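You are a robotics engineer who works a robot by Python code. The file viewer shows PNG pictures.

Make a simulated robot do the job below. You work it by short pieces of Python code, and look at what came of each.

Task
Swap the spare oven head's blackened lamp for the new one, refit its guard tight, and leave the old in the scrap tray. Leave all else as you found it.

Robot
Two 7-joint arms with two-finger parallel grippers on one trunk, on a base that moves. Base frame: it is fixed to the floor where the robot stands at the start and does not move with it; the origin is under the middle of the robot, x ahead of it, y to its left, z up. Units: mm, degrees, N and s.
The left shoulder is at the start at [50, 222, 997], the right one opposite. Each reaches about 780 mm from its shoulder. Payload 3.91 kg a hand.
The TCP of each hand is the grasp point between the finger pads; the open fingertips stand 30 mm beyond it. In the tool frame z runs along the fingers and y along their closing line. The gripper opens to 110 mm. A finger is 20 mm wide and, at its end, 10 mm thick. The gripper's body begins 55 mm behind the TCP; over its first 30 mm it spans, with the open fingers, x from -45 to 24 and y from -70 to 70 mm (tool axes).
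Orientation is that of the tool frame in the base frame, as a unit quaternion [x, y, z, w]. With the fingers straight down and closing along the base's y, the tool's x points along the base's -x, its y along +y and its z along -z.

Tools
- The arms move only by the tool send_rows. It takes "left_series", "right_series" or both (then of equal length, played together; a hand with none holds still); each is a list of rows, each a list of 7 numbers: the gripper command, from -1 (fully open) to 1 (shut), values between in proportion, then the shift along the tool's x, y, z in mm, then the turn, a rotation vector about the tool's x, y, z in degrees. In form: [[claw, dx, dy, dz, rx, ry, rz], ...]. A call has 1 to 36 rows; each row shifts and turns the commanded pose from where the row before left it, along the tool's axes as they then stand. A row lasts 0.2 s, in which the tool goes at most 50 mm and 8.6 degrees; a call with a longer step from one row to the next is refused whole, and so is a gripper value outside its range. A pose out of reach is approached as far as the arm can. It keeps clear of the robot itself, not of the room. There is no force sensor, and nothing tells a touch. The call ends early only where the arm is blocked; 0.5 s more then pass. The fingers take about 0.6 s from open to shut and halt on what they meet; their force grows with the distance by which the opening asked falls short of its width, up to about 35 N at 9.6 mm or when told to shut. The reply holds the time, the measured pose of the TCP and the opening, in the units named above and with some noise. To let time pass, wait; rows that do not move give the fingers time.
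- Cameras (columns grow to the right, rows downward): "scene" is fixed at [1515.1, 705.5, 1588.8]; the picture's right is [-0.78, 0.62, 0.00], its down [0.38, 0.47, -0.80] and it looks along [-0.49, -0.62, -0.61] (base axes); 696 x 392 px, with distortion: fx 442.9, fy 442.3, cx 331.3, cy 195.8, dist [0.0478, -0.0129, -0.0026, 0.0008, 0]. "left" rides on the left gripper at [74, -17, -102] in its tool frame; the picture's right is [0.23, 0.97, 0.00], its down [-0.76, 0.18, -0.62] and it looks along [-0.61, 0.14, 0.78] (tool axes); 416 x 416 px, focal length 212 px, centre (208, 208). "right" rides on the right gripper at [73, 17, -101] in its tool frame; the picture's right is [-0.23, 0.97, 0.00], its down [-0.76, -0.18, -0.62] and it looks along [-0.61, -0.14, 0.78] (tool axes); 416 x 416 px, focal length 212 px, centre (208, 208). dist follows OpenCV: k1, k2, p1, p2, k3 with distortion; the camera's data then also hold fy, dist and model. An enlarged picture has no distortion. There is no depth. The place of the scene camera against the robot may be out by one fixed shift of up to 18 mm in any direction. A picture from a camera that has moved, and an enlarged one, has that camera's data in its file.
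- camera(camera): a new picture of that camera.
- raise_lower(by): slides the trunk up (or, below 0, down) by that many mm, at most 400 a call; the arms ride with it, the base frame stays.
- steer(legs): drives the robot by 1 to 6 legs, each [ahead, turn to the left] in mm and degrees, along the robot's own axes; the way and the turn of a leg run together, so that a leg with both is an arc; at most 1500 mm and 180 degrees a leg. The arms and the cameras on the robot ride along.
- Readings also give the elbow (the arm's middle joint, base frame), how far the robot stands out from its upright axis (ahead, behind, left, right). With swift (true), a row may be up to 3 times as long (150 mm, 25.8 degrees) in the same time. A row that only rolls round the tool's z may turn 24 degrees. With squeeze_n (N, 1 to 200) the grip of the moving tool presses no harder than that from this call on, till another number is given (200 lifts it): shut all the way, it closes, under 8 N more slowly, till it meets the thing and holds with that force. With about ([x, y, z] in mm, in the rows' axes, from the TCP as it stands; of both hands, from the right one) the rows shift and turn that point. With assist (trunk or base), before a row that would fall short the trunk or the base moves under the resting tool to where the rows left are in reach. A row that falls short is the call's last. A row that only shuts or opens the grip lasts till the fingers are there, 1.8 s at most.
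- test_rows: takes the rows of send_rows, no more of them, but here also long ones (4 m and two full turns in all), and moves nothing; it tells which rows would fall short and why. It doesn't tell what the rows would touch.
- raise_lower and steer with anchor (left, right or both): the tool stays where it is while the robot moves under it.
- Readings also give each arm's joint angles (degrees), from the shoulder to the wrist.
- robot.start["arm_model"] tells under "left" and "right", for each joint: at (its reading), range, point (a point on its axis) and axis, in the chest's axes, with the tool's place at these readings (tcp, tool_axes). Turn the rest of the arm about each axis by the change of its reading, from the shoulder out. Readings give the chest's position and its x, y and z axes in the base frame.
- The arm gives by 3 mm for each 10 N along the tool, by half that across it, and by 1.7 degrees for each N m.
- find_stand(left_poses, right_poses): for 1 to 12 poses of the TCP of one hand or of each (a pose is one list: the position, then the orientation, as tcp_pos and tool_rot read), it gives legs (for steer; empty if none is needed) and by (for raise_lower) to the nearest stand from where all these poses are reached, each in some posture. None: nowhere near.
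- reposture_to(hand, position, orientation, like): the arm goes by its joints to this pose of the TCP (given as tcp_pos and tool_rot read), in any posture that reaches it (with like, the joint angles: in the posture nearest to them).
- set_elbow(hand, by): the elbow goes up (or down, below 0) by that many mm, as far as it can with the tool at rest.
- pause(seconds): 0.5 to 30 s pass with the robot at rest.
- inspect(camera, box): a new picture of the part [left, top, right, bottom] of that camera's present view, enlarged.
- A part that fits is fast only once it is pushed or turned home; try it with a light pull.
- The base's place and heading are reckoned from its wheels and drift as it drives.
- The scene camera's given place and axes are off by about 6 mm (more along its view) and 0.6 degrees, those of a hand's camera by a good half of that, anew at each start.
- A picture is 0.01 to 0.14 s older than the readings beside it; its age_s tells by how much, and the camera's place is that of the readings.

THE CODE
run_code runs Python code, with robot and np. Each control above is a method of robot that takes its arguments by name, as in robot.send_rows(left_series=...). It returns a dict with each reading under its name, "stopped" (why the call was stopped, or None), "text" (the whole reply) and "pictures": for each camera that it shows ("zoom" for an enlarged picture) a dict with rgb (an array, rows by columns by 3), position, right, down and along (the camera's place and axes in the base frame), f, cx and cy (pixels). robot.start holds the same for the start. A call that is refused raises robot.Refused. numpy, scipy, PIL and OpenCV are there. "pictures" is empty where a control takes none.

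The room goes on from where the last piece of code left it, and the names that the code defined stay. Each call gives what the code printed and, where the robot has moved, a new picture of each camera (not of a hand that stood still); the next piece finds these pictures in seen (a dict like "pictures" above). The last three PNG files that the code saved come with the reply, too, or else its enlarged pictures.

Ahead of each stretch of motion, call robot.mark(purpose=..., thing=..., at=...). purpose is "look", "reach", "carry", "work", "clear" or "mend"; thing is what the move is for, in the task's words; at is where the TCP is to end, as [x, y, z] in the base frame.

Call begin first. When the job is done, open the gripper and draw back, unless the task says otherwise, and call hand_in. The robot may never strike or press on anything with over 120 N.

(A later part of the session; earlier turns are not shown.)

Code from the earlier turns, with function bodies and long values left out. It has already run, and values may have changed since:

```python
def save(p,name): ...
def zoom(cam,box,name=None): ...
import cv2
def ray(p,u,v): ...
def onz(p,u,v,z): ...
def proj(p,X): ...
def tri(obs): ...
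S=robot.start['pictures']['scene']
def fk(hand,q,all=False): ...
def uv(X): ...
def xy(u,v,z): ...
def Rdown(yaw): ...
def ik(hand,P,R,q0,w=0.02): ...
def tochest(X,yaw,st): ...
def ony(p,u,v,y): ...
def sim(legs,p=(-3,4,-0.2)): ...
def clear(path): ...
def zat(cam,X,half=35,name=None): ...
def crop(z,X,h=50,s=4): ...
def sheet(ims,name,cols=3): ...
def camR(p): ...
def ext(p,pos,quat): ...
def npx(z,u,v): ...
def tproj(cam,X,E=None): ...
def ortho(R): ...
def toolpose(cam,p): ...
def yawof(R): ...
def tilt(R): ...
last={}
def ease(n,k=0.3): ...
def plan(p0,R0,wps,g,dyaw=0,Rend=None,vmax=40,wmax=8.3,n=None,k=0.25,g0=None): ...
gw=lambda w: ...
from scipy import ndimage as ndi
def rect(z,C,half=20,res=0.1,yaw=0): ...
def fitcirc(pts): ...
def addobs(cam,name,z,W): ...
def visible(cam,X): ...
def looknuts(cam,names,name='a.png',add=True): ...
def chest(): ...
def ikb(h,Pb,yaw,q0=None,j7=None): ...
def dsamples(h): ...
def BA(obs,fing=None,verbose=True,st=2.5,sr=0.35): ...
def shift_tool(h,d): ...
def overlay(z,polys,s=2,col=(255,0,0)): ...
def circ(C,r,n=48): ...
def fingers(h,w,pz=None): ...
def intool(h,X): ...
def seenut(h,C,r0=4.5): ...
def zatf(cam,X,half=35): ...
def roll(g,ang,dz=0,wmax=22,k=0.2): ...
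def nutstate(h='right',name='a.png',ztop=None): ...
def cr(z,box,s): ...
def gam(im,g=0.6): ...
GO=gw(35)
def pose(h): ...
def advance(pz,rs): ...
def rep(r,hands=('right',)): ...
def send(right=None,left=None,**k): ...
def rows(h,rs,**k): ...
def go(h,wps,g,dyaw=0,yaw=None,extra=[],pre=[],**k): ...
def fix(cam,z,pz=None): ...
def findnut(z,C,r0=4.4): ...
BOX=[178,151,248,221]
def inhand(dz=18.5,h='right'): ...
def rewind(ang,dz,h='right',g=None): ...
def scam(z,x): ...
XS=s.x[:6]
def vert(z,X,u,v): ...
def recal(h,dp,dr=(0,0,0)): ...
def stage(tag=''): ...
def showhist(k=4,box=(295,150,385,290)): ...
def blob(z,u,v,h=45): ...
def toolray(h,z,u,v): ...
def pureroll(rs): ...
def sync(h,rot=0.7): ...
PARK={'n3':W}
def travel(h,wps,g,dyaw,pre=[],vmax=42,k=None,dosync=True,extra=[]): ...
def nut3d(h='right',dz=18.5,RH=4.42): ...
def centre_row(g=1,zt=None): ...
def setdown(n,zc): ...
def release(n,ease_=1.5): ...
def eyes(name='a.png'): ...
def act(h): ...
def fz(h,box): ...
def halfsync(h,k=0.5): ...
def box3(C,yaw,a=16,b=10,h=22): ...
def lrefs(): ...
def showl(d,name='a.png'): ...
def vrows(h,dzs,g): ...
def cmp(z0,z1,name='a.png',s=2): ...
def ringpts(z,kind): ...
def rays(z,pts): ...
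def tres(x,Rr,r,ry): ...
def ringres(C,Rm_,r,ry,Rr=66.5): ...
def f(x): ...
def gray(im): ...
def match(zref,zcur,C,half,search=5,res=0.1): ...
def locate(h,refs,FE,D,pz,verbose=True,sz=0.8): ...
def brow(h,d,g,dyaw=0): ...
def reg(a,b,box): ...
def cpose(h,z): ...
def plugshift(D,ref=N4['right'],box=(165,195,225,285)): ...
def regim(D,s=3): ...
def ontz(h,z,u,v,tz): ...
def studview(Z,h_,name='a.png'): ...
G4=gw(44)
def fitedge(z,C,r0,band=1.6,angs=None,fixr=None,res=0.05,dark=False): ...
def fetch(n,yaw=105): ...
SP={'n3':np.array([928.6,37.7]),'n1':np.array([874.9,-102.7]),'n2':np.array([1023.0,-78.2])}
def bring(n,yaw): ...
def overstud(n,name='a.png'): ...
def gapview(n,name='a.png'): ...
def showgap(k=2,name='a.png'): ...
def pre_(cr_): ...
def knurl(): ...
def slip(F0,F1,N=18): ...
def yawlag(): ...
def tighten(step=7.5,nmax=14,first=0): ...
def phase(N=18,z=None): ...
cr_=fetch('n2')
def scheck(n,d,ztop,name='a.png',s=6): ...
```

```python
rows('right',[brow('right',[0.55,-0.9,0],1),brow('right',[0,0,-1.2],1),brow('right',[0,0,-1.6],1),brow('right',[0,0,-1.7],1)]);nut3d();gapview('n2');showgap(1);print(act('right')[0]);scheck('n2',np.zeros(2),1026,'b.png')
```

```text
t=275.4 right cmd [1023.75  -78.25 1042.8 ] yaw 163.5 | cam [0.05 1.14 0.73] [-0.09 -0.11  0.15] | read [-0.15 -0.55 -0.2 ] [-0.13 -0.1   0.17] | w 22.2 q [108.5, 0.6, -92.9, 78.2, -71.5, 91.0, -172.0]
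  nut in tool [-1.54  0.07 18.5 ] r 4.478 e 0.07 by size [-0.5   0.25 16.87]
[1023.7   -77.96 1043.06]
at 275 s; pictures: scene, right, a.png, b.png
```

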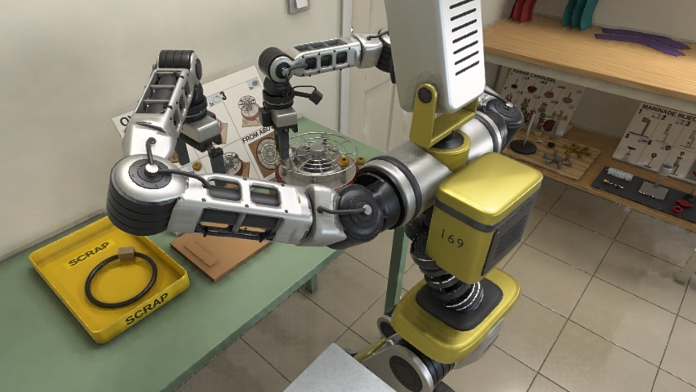

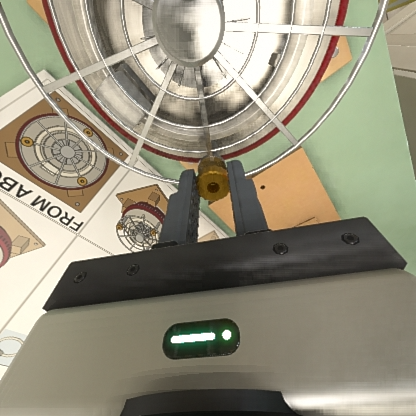

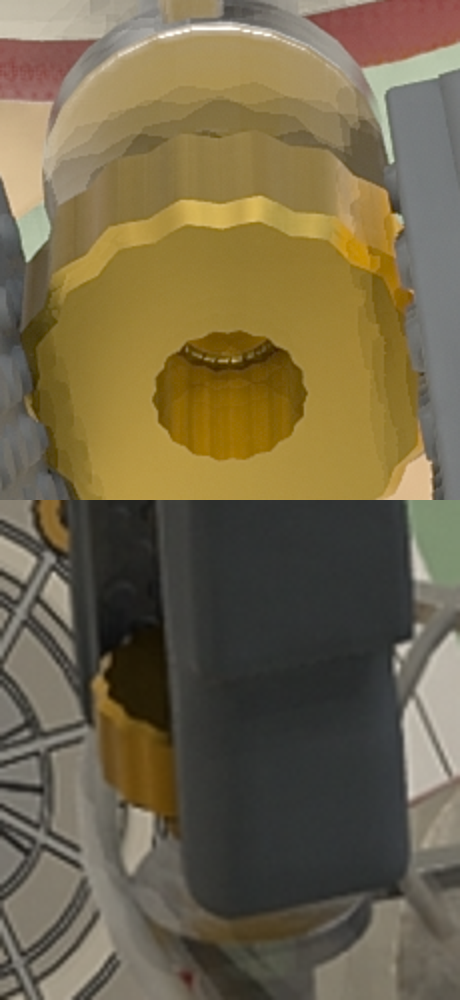

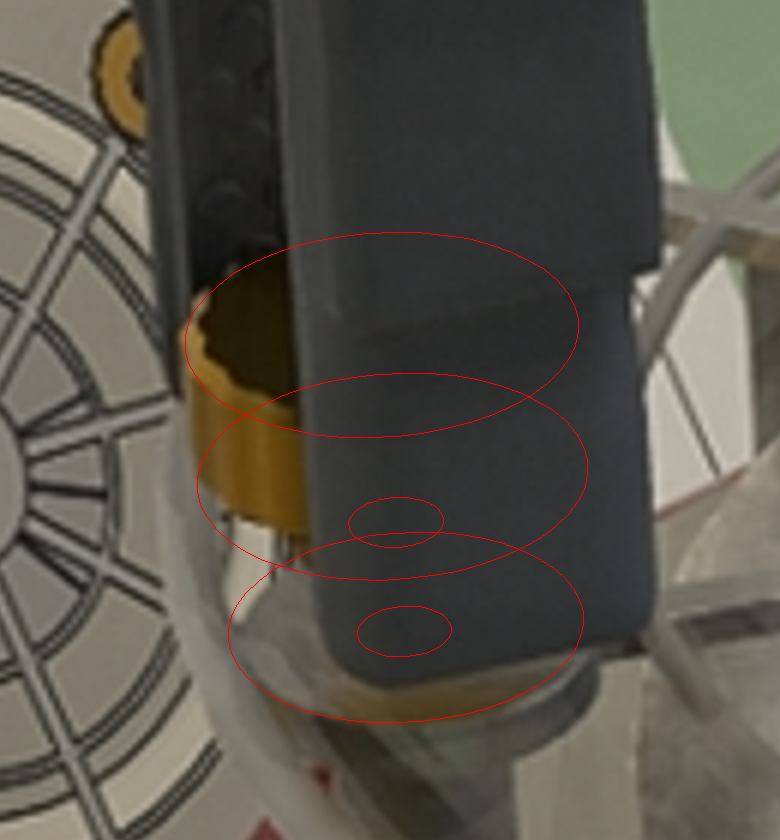

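```python
rows('right',[brow('right',[-0.3,0.1,-1.8],1)]+[brow('right',[0,0,-1.8],1)]*3+[[1,0,0,0,0,0,0]]);nut3d();gapview('n2');showgap(2);print(act('right')[0])
```

```text
t=276.5 right cmd [1023.45  -78.15 1035.6 ] yaw 163.5 | cam [-0.17 -0.09  1.45] [-0.19 -0.16  0.28] | read [-1.05 -0.85  2.1 ] [-0.15 -0.21  0.17] | w 22.2 q [108.0, 0.9, -93.2, 78.8, -71.9, 90.4, -171.8]
  nut in tool [-1.51  0.06 18.5 ] r 4.472 e 0.07 by size [-0.57  0.22 17.03]
[1022.84  -78.62 1037.37]
at 277 s; pictures: scene, right, a.png
```

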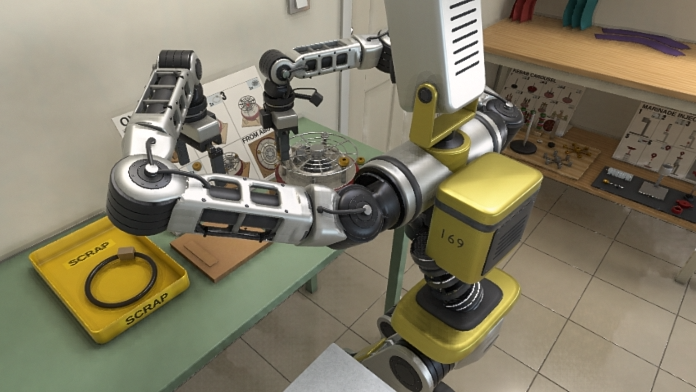

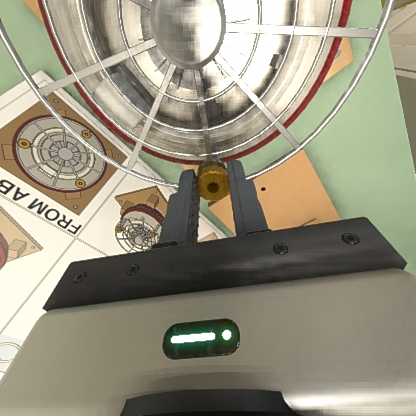

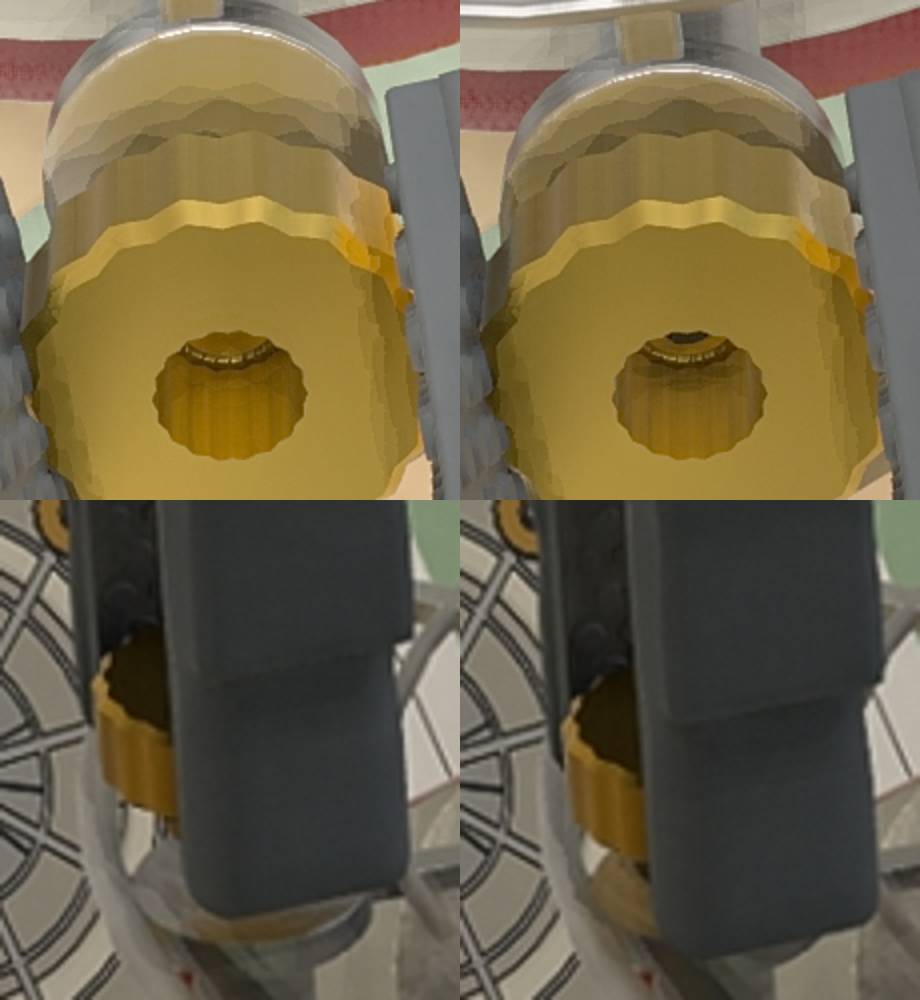

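```python
c=SP['n2'];robot.mark(purpose='work',thing='guard nut (far left): screw tight',at=[c[0],c[1],1037])
print(robot.test_rows(right_series=[[1,0,0,0,0,0,374/20]]*20)['text'])
rows('right',roll(1,373,dz=0.8,wmax=23.5,k=0.15));nut3d();gapview('n2')
rows('right',[[1,0,0,-2.5,0,0,0],[GO,0,0,0,0,0,0]]+roll(GO,-374,wmax=23.5,k=0.15));cr_=centre_row(GO)
rows('right',pre_(cr_)+[[1,0,0,0,0,0,0]]+roll(1,374,dz=1.0,wmax=23.5,k=0.15));nut3d();gapview('n2')
rows('right',[[GO,0,0,0,0,0,0]]+roll(GO,-374,wmax=23.5,k=0.15));cr_=centre_row(GO)
rows('right',pre_(cr_)+[[1,0,0,0,0,0,0]]+roll(1,335,dz=1.0,wmax=23.5,k=0.2));nut3d();gapview('n2');showgap(3)
```

```text
every row is in reach
t=280.6 right cmd [1023.45  -78.15 1034.8 ] yaw 150.5 | cam [-0.46  0.01  3.45] [ 0.09 -0.1  -0.01] | read [ 0.25 -1.75  1.5 ] [ 0.08 -0.14  0.07] | w 22.1 q [141.5, -16.2, -138.9, 78.4, -15.7, 63.3, 172.7]
  nut in tool [-1.53  0.06 18.5 ] r 4.480 e 0.07 by size [-0.46  0.25 16.81]
t=285.4 right cmd [1023.45  -78.15 1037.3 ] yaw 164.5 | cam [-0.36 -0.9   1.05] [-0.05 -0.07  0.37] | read [-0.35 -0.25 -0.3 ] [-0.05 -0.34  0.44] | w 35.1 q [103.6, 0.8, -87.7, 78.6, -77.2, 94.8, -171.9]
  nut in tool [-0.78  0.48 18.5 ] r 4.442 e 0.06 by size [-0.38  0.55 17.87]
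t=290.1 right cmd [1024.2   -78.36 1036.3 ] yaw 150.5 | cam [-0.94  0.4   0.12] [-0.1  -0.3   0.02] | read [-0.5  -1.34  0.  ] [ 0.02 -0.36  0.18] | w 23.4 q [141.8, -16.3, -139.0, 78.7, -15.3, 62.9, 172.5]
  nut in tool [-0.28  0.16 18.5 ] r 4.441 e 0.06 by size [ 0.09  0.22 17.91]
t=294.9 right cmd [1024.2   -78.36 1036.3 ] yaw 164.5 | cam [-1.91 -0.38  0.63] [ 0.14 -0.07  0.36] | read [-0.6  -1.74 -0.1 ] [ 0.23 -0.03  0.33] | w 35.3 q [104.0, 0.6, -88.3, 78.2, -76.4, 94.5, -172.2]
  nut in tool [-0.36  0.47 18.5 ] r 4.444 e 0.05 by size [ 0.06  0.54 17.84]
t=299.4 right cmd [1024.2   -78.36 1035.3 ] yaw -170.5 | cam [-0.77 -0.15 -0.06] [-0.3  -0.13  0.39] | read [-0.7  -1.04  0.2 ] [-0.22 -0.13  0.37] | w 23.5 q [132.5, -8.1, -125.4, 78.7, -36.1, 68.4, 146.1]
  nut in tool [-0.4   0.08 18.5 ] r 4.432 e 0.09 by size [-0.18  0.12 18.16]
at 299 s; pictures: scene, right, a.png
```

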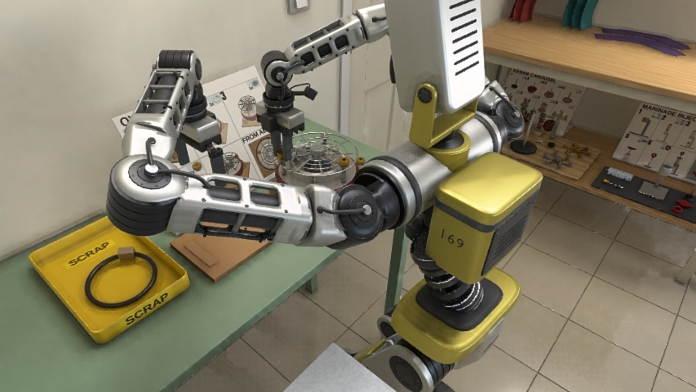

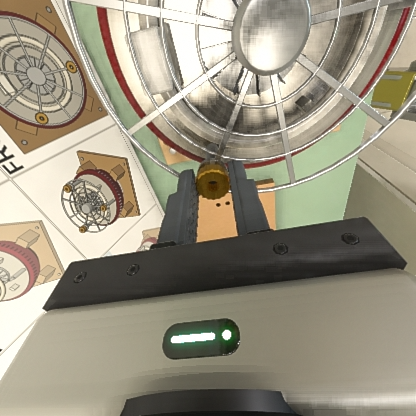

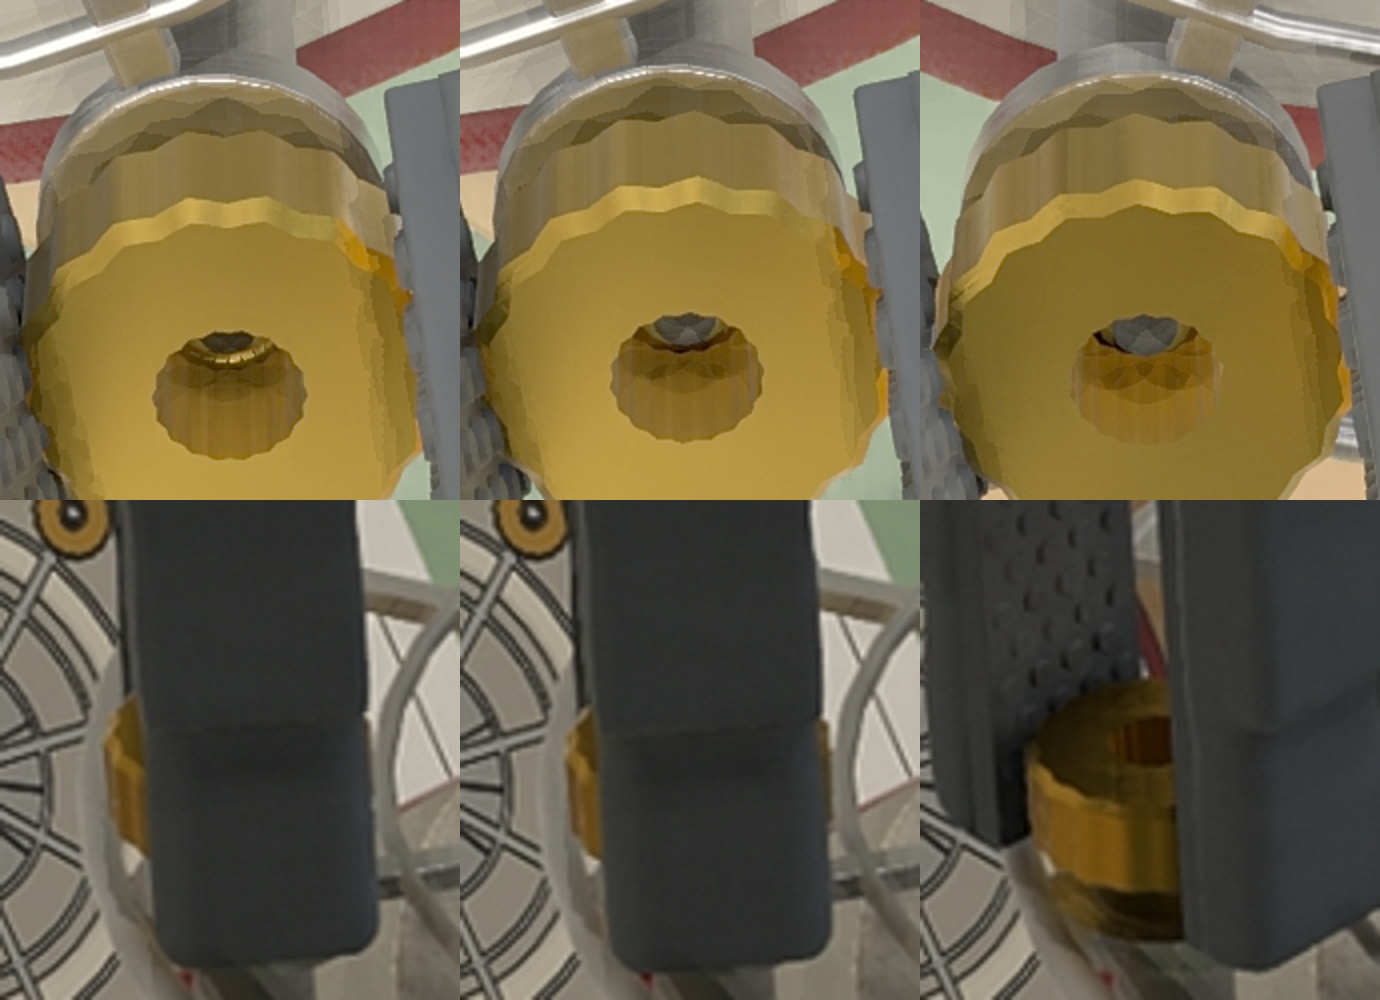

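```python
import io,contextlib
def tighten(steps):
    F=phase();tot=0;sl=0
    for a in steps:
        k=int(np.ceil(a/8))
        with contextlib.redirect_stdout(io.StringIO()): r=rows('right',[[1,0,0,0,0,0,a/k]]*k)
        F1=phase();s_=slip(F,F1);F=F1;tot+=a;sl+=s_
        print(f' turned {tot:.1f} lag {yawlag():.2f} slip {s_:.2f} total slip {sl:.2f} w {last["right_width"]} J7 {last["right_joint angles"][6]} stop {r["stopped"]}')
        if (sl>7 and s_>0.7*a) or yawlag()>2.5 or r['stopped']:return True
    return False
done=tighten([15,8,8,8]);gapview('n2');showgap(2);print(done)
```

```text
turned 15.0 lag 0.47 slip 0.09 total slip 0.09 w 23.5 J7 159.0 stop None
 turned 23.0 lag 0.60 slip 0.93 total slip 1.02 w 23.9 J7 165.5 stop None
 turned 31.0 lag 0.71 slip 7.96 total slip 8.98 w 23.9 J7 171.4 stop None
True
at 301 s; pictures: scene, right, a.png
```

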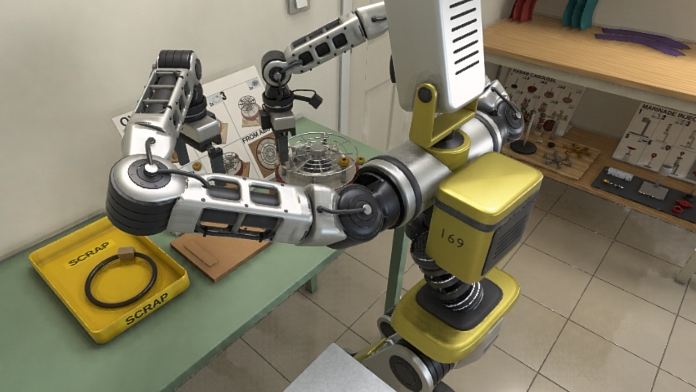

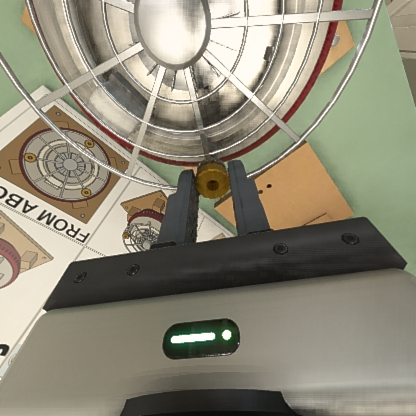

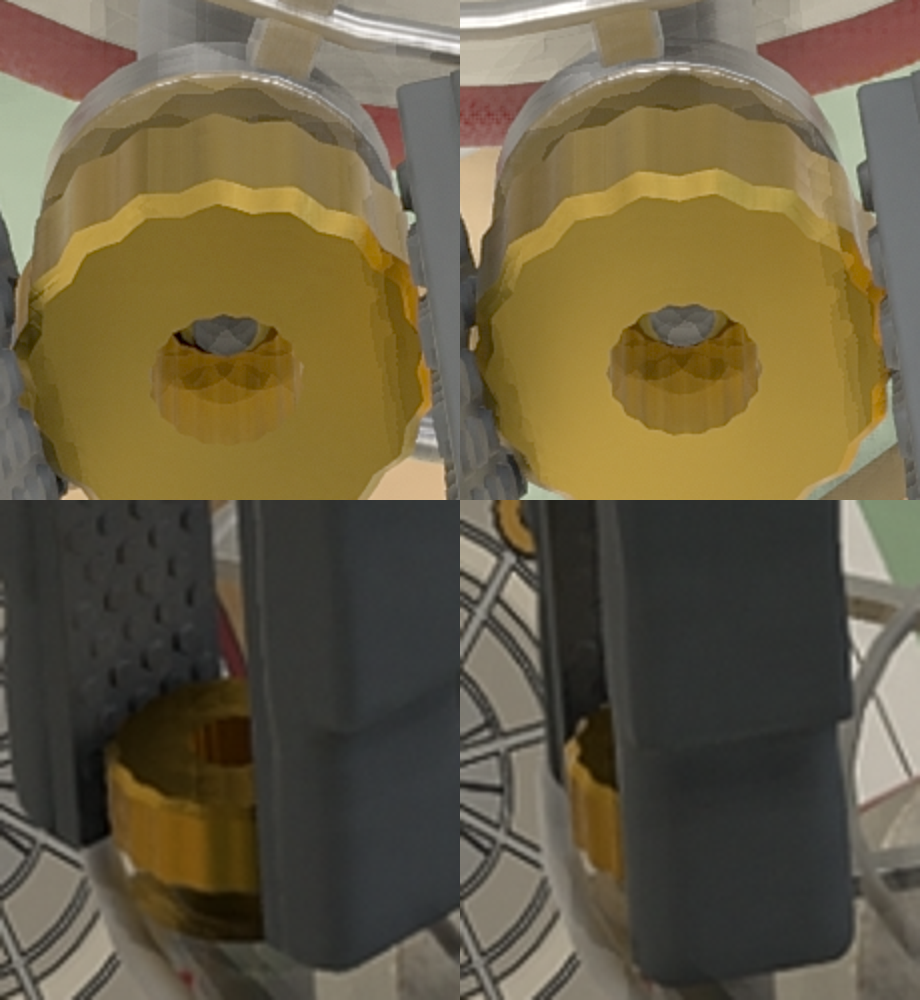

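```python
ok=tighten([8]);print(ok)
if ok:
    p,R=pose('right');robot.mark(purpose='clear',thing='guard nut (far left)',at=[p[0],p[1],p[2]+14])
    rows('right',[[G4,0,0,0,0,0,0]]);gapview('n2')
    YAWD=(105-yawof(pose('right')[1]))%360;print(YAWD)
    c=PARK['n1'];p,R=pose('right');up=[[G4,0,0,-d,0,0,-a] for d,a in ((4,2),(10,6))];p1,R1=advance((p,R),up)
    robot.mark(purpose='reach',thing='guard nut',at=[c[0],c[1],883])
    rs=up+plan(p1,R1,[[p1[0],p1[1],1085],[c[0]+10,c[1],1085],[c[0],c[1],1020],[c[0],c[1],906]],G4,dyaw=YAWD-8,vmax=40,wmax=8.55,k=0.06)+[[G4,0,0,0,0,0,0]]
    print(len(rs),robot.test_rows(right_series=rs[:36])['text'])
    for i in range(0,len(rs)+1,3):
        q,Q_=advance((p,R),rs[:i]);print(i,q,round(yawof(Q_)))
```

```text
turned 8.0 lag 0.14 slip 8.65 total slip 8.65 w 23.3 J7 173.0 stop None
True
t=302.3 right cmd [1024.2   -78.36 1035.3 ] yaw 150.5 | cam [-0.43 -0.03  0.83] [ 0.02 -0.23  0.07] | read [-0.1   0.26  0.2 ] [ 0.16 -0.28  0.18] | w 44.4 q [141.2, -16.1, -138.6, 78.5, -16.2, 63.0, 173.1]
314.49999999999994
42 every row is in reach
0 [1024.2   -78.36 1035.3 ] 151
3 [1024.2   -78.36 1052.03] 160
6 [1009.96  -79.99 1076.84] -178
9 [ 972.26  -84.32 1082.24] -153
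12 [ 934.2   -88.69 1084.32] -128
15 [ 896.09  -93.07 1085.  ] -103
18 [ 857.97  -97.44 1084.77] -77
21 [ 819.9  -101.78 1082.92] -52
24 [ 782.07 -106.05 1078.37] -27
27 [ 746.22 -109.94 1066.08] -2
30 [ 733.76 -110.85 1031.98] 23
33 [ 731.62 -110.85  993.67] 48
36 [ 731.21 -110.85  955.3 ] 73
39 [ 731.21 -110.85  916.93] 98
42 [ 731.21 -110.85  906.  ] 105
at 302 s; pictures: scene, right, 811_zoom.png, 814_zoom.png, 815_zoom.png
```

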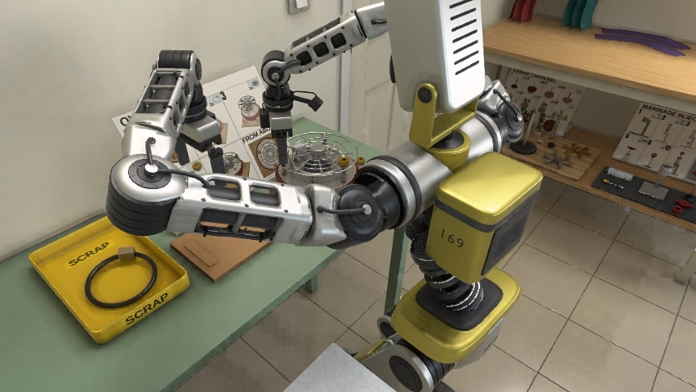

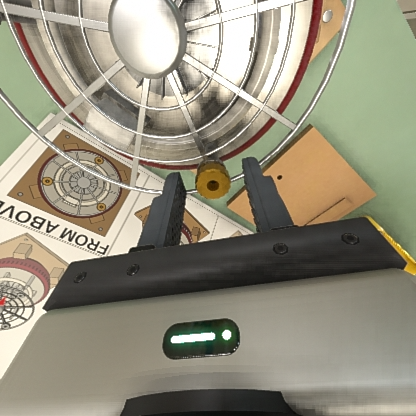

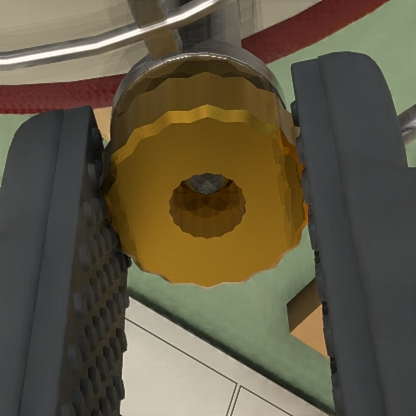

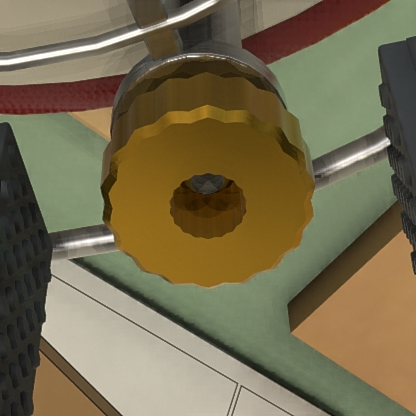

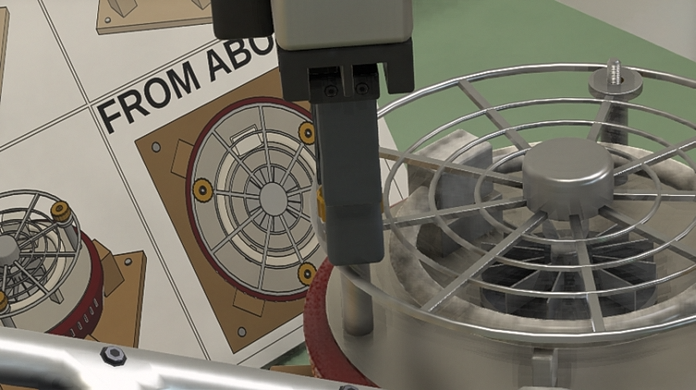

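```python
rs=up+plan(p1,R1,[[p1[0],p1[1],1085],[c[0]+10,c[1],1085],[c[0],c[1],1020],[c[0],c[1],907]],G4,dyaw=262,vmax=40,wmax=8.55,k=0.09)
t=robot.test_rows(right_series=rs[:36])['text'];print(len(rs),t)
if len(rs)<=36 and t=='every row is in reach':
    rows('right',rs)
    z=fix('right',zatf('right',c),act('right'));W,r_,e,im=findnut(z,c,4.4);print('nut at',W,r_,e);im.save('a.png')
    if e<0.15 and np.linalg.norm(W-c)<5:
        PARK['n1']=W;halfsync('right')
        go('right',[[W[0],W[1],893],[W[0],W[1],883.6]],gw(36),dyaw=20,vmax=9,extra=[[gw(36),0,0,0,0,0,0]]);cr_=centre_row(gw(36));print(cr_)
```

```text
36 every row is in reach
t=309.8 right cmd [ 731.21 -110.85  907.  ] yaw 60.5 | cam [ 1.04 -2.34  0.06] [ 0.16 -0.25  0.54] | read [ 0.79 -1.85  1.4 ] [ 0.21 -0.14  0.43] | w 44.4 q [108.2, 49.0, -118.7, 107.5, -82.5, 72.6, -92.4]
nut at [ 732.18 -111.81  864.5 ] 4.452422610645216 0.05155133249279409
t=311.1 right cmd [ 732.18 -111.81  883.6 ] yaw 80.7 | cam [-0.6   0.17  1.26] [-0.13  0.13  0.12] | read [ 0.12 -0.89 -0.8 ] [-0.07  0.09  0.09] | w 36.4 q [104.4, 48.3, -119.4, 106.8, -85.9, 69.6, -111.2]
  nut in tool [ 2.52 -0.17 18.5 ] r 4.405 e 0.05 by size [ 2.25 -0.22 18.93]
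[0.34545454545454546, np.float64(2.185884901416311), np.float64(-0.0), 0, 0, 0, 0]
at 311 s; pictures: scene, right, a.png
```

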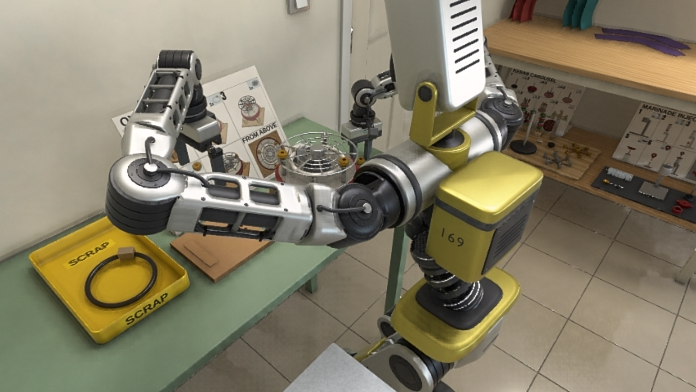

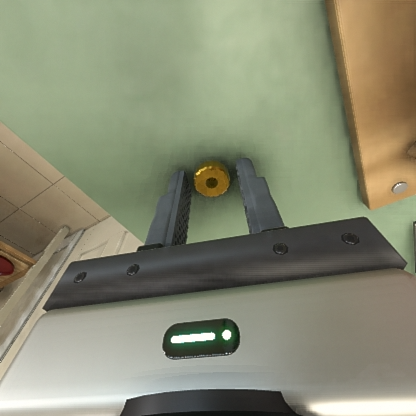

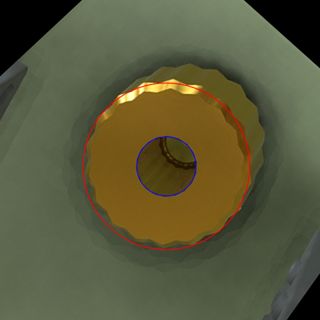

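```python
rows('right',[[gw(36),1.6,-0.2,0,0,0,0]])
if bring('n1',152): d=overstud('n1');scheck('n1',d,act('right')[0][2]-18.5,'b.png')
```

```text
t=311.6 right cmd [ 732.24 -110.2   883.6 ] yaw 80.7 | cam [-1.11  1.41 -0.33] [-0.01  0.04  0.04] | read [-0.94 -0.1   0.4 ] [-0.07  0.09  0.09] | w 36.4 q [104.5, 48.6, -119.5, 107.5, -86.2, 69.7, -110.7]
t=312.2 right cmd [ 732.24 -110.2   883.6 ] yaw 80.7 | cam [-1.14  1.3  -0.31] [-0.02  0.06  0.03] | read [-0.94 -0.2   0.4 ] [-0.07  0.09  0.09] | w 23.0 q [104.6, 48.6, -119.5, 107.5, -86.2, 69.7, -110.7]
  nut in tool [-0.34  0.27 18.5 ] r 4.400 e 0.05 by size [-0.71  0.21 19.08]
t=315.9 right cmd [ 874.9 -102.7 1053. ] yaw 152.0 | cam [-0.21  0.38 -0.36] [-0.11  0.09 -0.09] | read [-1.3  0.2  0.6] [-0.11  0.03 -0.02] | w 23.0 q [115.1, 26.6, -100.4, 96.5, -68.0, 88.8, -169.9]
  nut in tool [-0.36  0.28 18.5 ] r 4.401 e 0.05 by size [-0.7   0.22 19.05]
 act [ 874.14 -102.41 1053.12] eyelet [ 873.97 -102.64 1002.8 ] e 0.12 free fit [ 874.37 -102.77 1002.8 ] r 11.69 | nut bottom [ 874.69 -102.5  1019.04] | stud - nut [-0.33  0.26] tool [0.41 0.08]
at 316 s; pictures: scene, right, a.png, b.png
```

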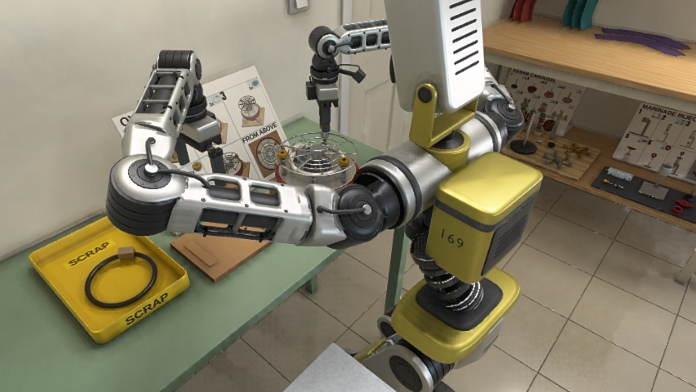

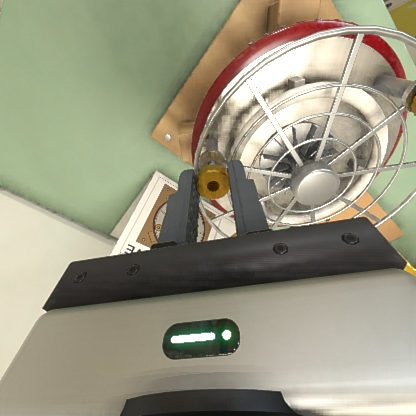

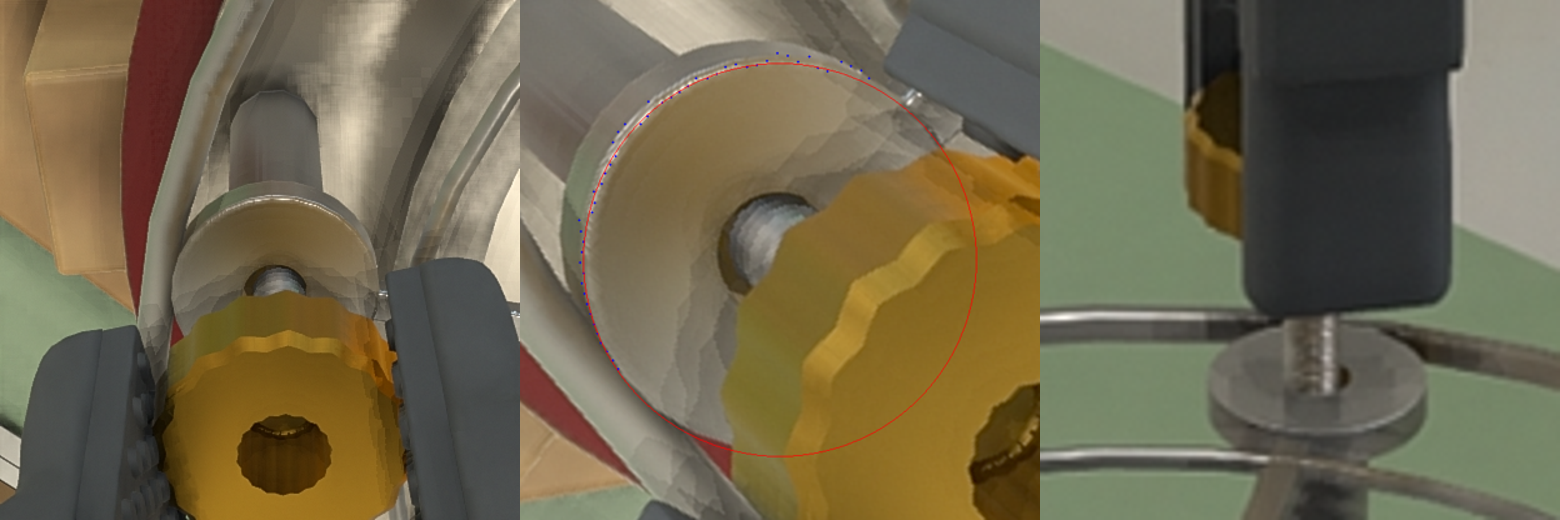

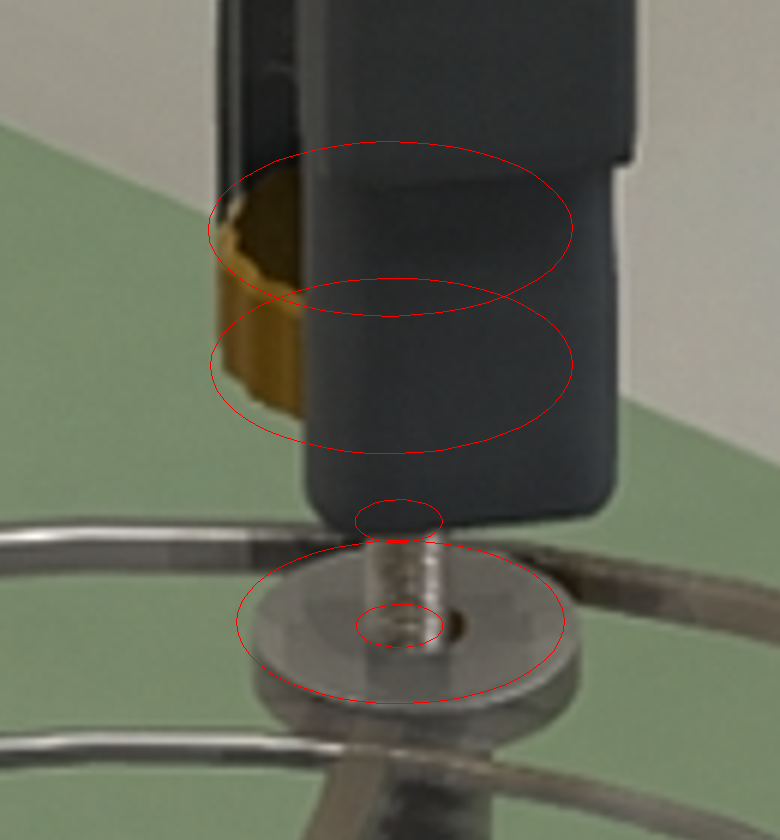

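```python
rows('right',[brow('right',[-0.1,0.1,-2.0],1),brow('right',[0,0,-2.0],1),brow('right',[0,0,-1.0],1),[1,0,0,0,0,0,0]]);d=overstud('n1');scheck('n1',np.zeros(2),act('right')[0][2]-18.5,'b.png')
```

```text
t=316.8 right cmd [ 874.8 -102.6 1048. ] yaw 152.0 | cam [-1.41  0.32 -0.58] [-0.17  0.07 -0.14] | read [-0.8  0.3  0. ] [-0.11  0.03 -0.13] | w 23.0 q [114.7, 26.9, -100.6, 97.1, -68.4, 88.3, -169.6]
  nut in tool [-0.36  0.27 18.5 ] r 4.400 e 0.05 by size [-0.72  0.21 19.08]
 act [ 873.69 -102.29 1047.71] eyelet [ 874.01 -102.63 1002.8 ] e 0.10 free fit [ 874.49 -102.81 1002.8 ] r 11.79 | nut bottom [ 874.25 -102.42 1013.62] | stud - nut [0.15 0.19] tool [-0.05  0.24]
at 317 s; pictures: scene, right, a.png, b.png
```

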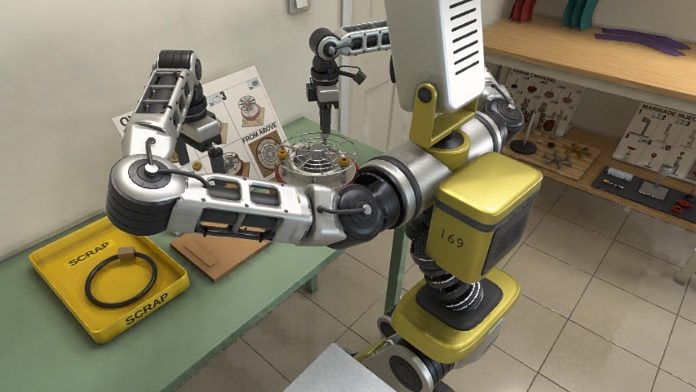

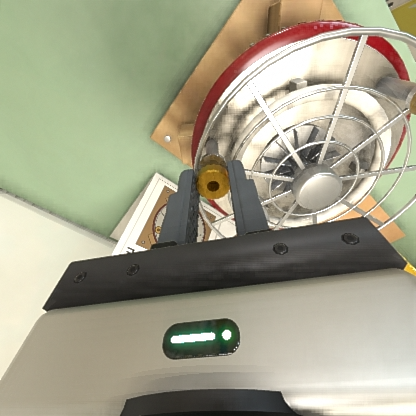

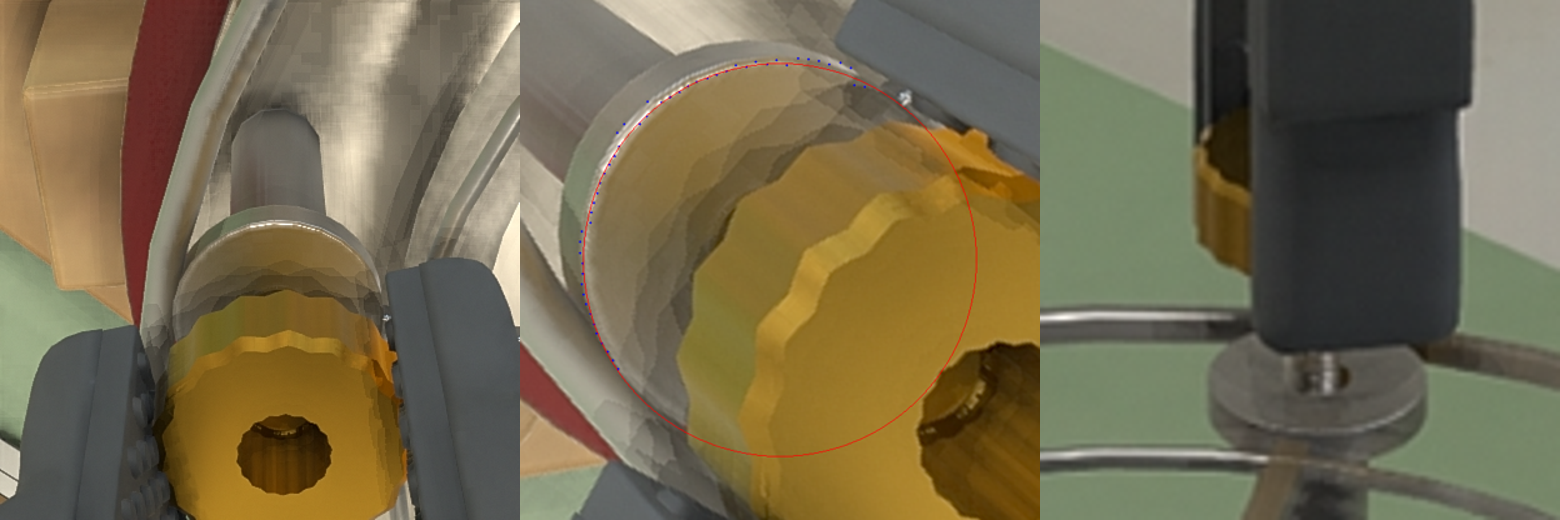

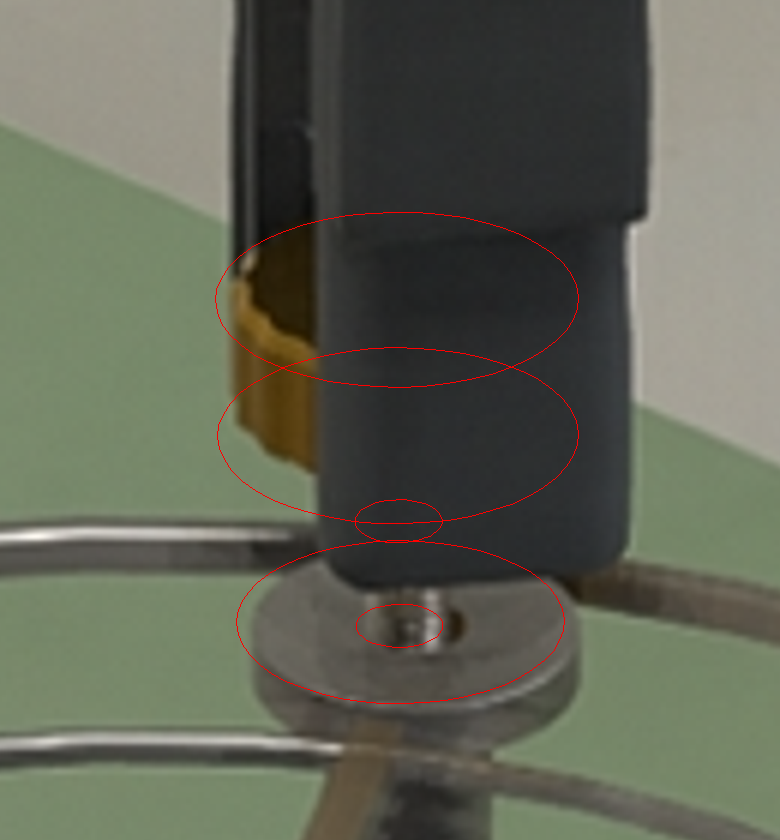

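```python
rows('right',[brow('right',[0.35,-0.05,-1.5],1)]+[brow('right',[0,0,-1.85],1)]*5+[[1,0,0,0,0,0,0]]);nut3d();gapview('n1');showgap(1);print(act('right')[0])
for a in (355,360,365):print(a,robot.test_rows(right_series=[[1,0,0,0,0,0,a/20]]*20)['text'])
```

```text
t=318.3 right cmd [ 875.15 -102.65 1037.25] yaw 152.0 | cam [-0.89 -0.15  4.12] [-0.34  0.06 -0.06] | read [-1.25  0.75  2.85] [-0.36 -0.03 -0.02] | w 22.7 q [114.4, 26.7, -101.9, 97.5, -68.8, 86.8, -169.6]
  nut in tool [-0.01  0.28 18.5 ] r 4.383 e 0.03 by size [-0.67  0.16 19.56]
[ 874.08 -102.35 1040.74]
355 every row is in reach
360 every row is in reach
365 every row is in reach
at 318 s; pictures: scene, right, a.png
```

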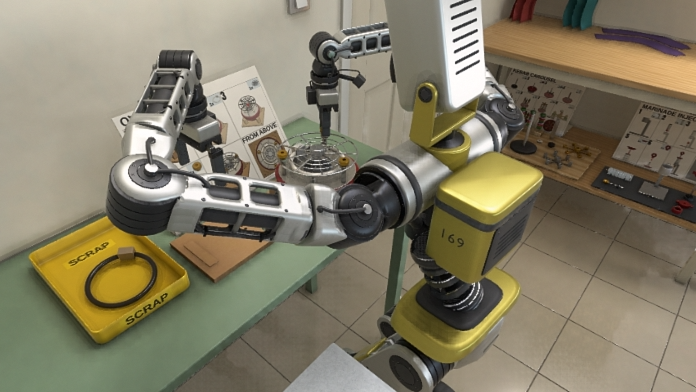

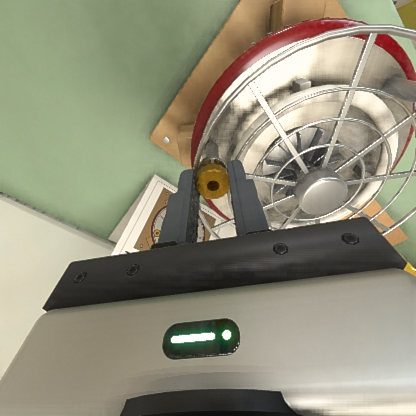

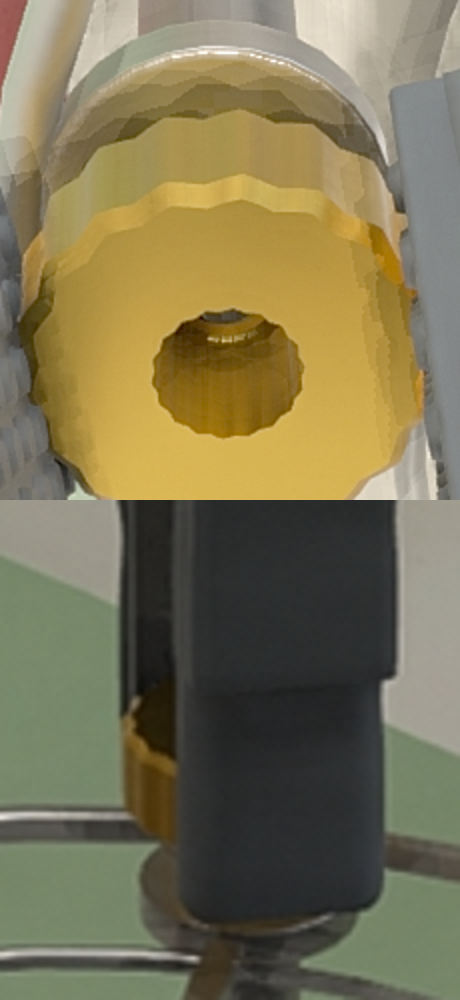

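```python
c=SP['n1'];robot.mark(purpose='work',thing='guard nut (far right): screw tight',at=[c[0],c[1],1037])
rows('right',roll(1,358,dz=0.3,wmax=23.5,k=0.15));nut3d();gapview('n1')
rows('right',[[1,0,0,-1.2,0,0,0],[GO,0,0,0,0,0,0]]+roll(GO,-358,wmax=23.5,k=0.15));cr_=centre_row(GO);sc_=lambda a:[a[0],a[1]*.7,a[2]*.7,0,0,0,0]
rows('right',pre_(sc_(cr_))+[[1,0,0,0,0,0,0]]+roll(1,358,dz=1.0,wmax=23.5,k=0.15));nut3d();gapview('n1')
rows('right',[[GO,0,0,0,0,0,0]]+roll(GO,-358,wmax=23.5,k=0.15));cr_=centre_row(GO)
rows('right',pre_(sc_(cr_))+[[1,0,0,0,0,0,0]]+roll(1,345,dz=1.0,wmax=23.5,k=0.15));nut3d();gapview('n1')
rows('right',[[GO,0,0,0,0,0,0]]+roll(GO,-110,wmax=23.5,k=0.2));cr_=centre_row(GO);showgap(3)
```

```text
t=322.3 right cmd [ 875.15 -102.65 1036.95] yaw 154.0 | cam [-0.89 -0.6   3.08] [-0.17  0.15 -0.11] | read [-0.75 -0.05  2.75] [-0.11  0.03 -0.02] | w 22.4 q [140.1, 12.7, -136.8, 97.3, -39.0, 63.6, 170.8]
  nut in tool [ 0.37  0.27 18.5 ] r 4.404 e 0.05 by size [ 0.08  0.22 18.96]
t=326.9 right cmd [ 875.15 -102.65 1038.15] yaw 152.0 | cam [ 0.01 -1.36 -0.18] [-0.   -0.03  0.34] | read [-0.75 -1.05  0.95] [-0.03 -0.11  0.34] | w 35.4 q [104.9, 27.5, -89.9, 97.2, -76.0, 95.2, -167.7]
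  nut in tool [ 0.27  0.93 18.5 ] r 4.404 e 0.05 by size [-0.01  0.88 18.95]
t=331.4 right cmd [ 875.37 -102.25 1037.15] yaw 154.0 | cam [-1.95 -0.9   0.3 ] [-0.18  0.04 -0.39] | read [-0.77  0.05  0.75] [-0.14 -0.09 -0.35] | w 22.3 q [138.6, 14.2, -134.9, 97.6, -41.6, 64.5, 172.9]
  nut in tool [-0.55  0.23 18.5 ] r 4.414 e 0.06 by size [-0.66  0.21 18.67]
t=335.8 right cmd [ 875.37 -102.25 1037.15] yaw 152.0 | cam [-0.83 -0.03  0.23] [-0.03  0.09  0.32] | read [-0.37 -0.95 -1.15] [-0.11  0.03  0.34] | w 35.2 q [105.4, 27.5, -90.9, 97.4, -75.7, 94.3, -167.7]
  nut in tool [-0.33  0.33 18.5 ] r 4.440 e 0.06 by size [ 0.02  0.39 17.94]
t=340.2 right cmd [ 875.37 -102.25 1036.15] yaw 167.0 | cam [-0.28 -1.01 -1.06] [0.07 0.01 0.09] | read [-0.67 -0.55 -1.05] [0.01 0.11 0.14] | w 22.4 q [136.3, 15.8, -132.1, 97.4, -44.7, 66.2, 161.6]
  nut in tool [-0.3   0.14 18.5 ] r 4.450 e 0.05 by size [ 0.23  0.23 17.66]
t=342.3 right cmd [ 875.37 -102.25 1036.15] yaw -83.0 | cam [-0.65 -0.35  0.33] [-0.12  0.04  0.26] | read [-0.97  1.35 -0.25] [-0.09  0.08  0.38] | w 35.3 q [123.3, 24.1, -113.8, 97.8, -60.9, 78.7, 61.3]
  nut in tool [ 3.64 -0.34 18.5 ] r 4.017 e 0.35 by size [-3.89 -1.8  31.11]
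Traceback (most recent call last):
  File "code125", line 7, in <module>
    rows('right',[[GO,0,0,0,0,0,0]]+roll(GO,-110,wmax=23.5,k=0.2));cr_=centre_row(GO);showgap(3)
                                                                       ~~~~~~~~~~^^^^
  File "code48", line 7, in centre_row
    if e>0.15 or np.abs(M[:2]).max()>4: raise Exception('nut not where expected')
                                        ^^^^^^^^^^^^^^^^^^^^^^^^^^^^^^^^^^^^^^^^^
Exception: nut not where expected
at 342 s; pictures: scene, right, 875_zoom.png, 876_zoom.png, 879_zoom.png
```

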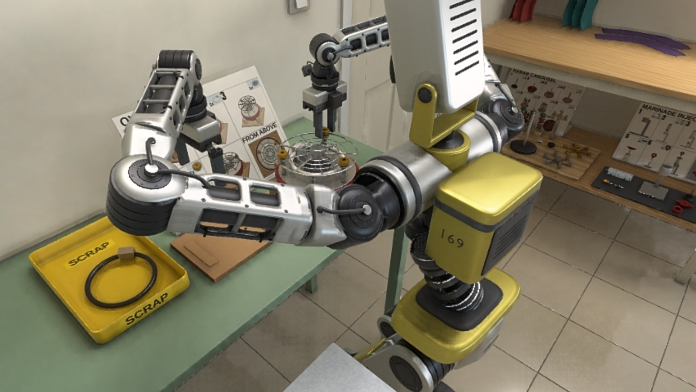

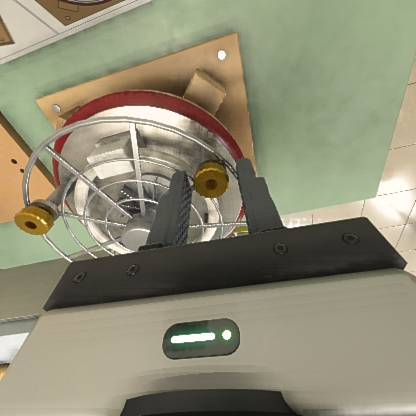

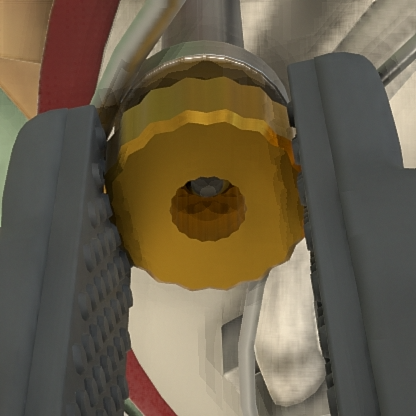

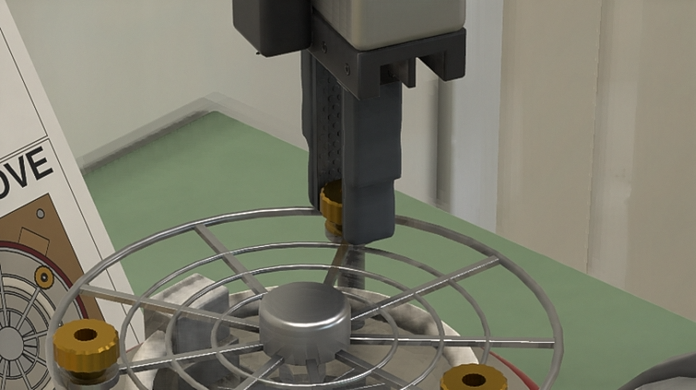

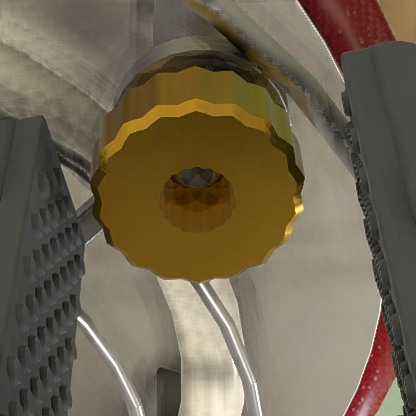

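```python
z=zoom('right',BOX);X=ontz('right',z,198,199.5,18.5);print(X)
def phase(N=18,z=None):
    pz=(np.zeros(3),Rdown(0));z=fix('right',z or zoom('right',BOX),pz);W,r_,e,_=findnut(z,[0,0,-18.5])
    if e>0.12 or abs(r_-4.42)>0.1: W=np.array([0.3,-0.25,-18.5])
    im,_=rect(z,W,20,0.05);g=np.log(im.astype(np.float32)+15)
    an=np.radians(np.arange(-45,35,.25));rs=np.arange(10.5,19,.05)/.05
    pr=np.stack([ndi.map_coordinates(cv2.GaussianBlur(g[...,k],(0,0),1.5),[399.5-np.outer(np.sin(an),rs),399.5+np.outer(np.cos(an),rs)],order=1) for k in range(3)],-1)
    v=np.linalg.norm(np.gradient(pr,axis=1),axis=2)[:,:60];v=v/(ndi.gaussian_filter(v,(30,20))+0.002);v=v-ndi.gaussian_filter1d(v,40,axis=0,mode='nearest')
    return (v*(np.hanning(len(an))*np.exp(-1j*N*an))[:,None]).sum(0)
rows('right',[[GO,0.7*(X[0]-.2),0.8*(X[1]-.25),-0.3,0,0,0],[1,0,0,0,0,0,0]]);gapview('n1')
done=tighten([32,8,8,8,8,8]);gapview('n1');showgap(2);print(done)
```

```text
[ 1.36 -0.75 18.5 ]
t=342.9 right cmd [ 876.26 -102.95 1036.45] yaw -83.0 | cam [-1.49 -0.71 -0.16] [-0.11  0.    0.36] | read [-0.56 -0.35 -1.05] [-0.    0.    0.38] | w 23.8 q [123.2, 23.9, -113.7, 97.5, -60.8, 78.6, 61.2]
 turned 32.0 lag -0.03 slip -4.12 total slip -4.12 w 23.4 J7 91.1 stop None
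 turned 40.0 lag -0.41 slip 8.91 total slip 4.80 w 22.8 J7 99.1 stop None
 turned 48.0 lag 0.58 slip 4.15 total slip 8.94 w 22.2 J7 105.6 stop None
 turned 56.0 lag 0.60 slip 1.50 total slip 10.45 w 22.2 J7 113.1 stop None
 turned 64.0 lag 0.89 slip 1.32 total slip 11.76 w 22.2 J7 120.2 stop None
 turned 72.0 lag 1.15 slip 1.54 total slip 13.30 w 22.6 J7 127.4 stop None
False
at 347 s; pictures: scene, right, a.png
```

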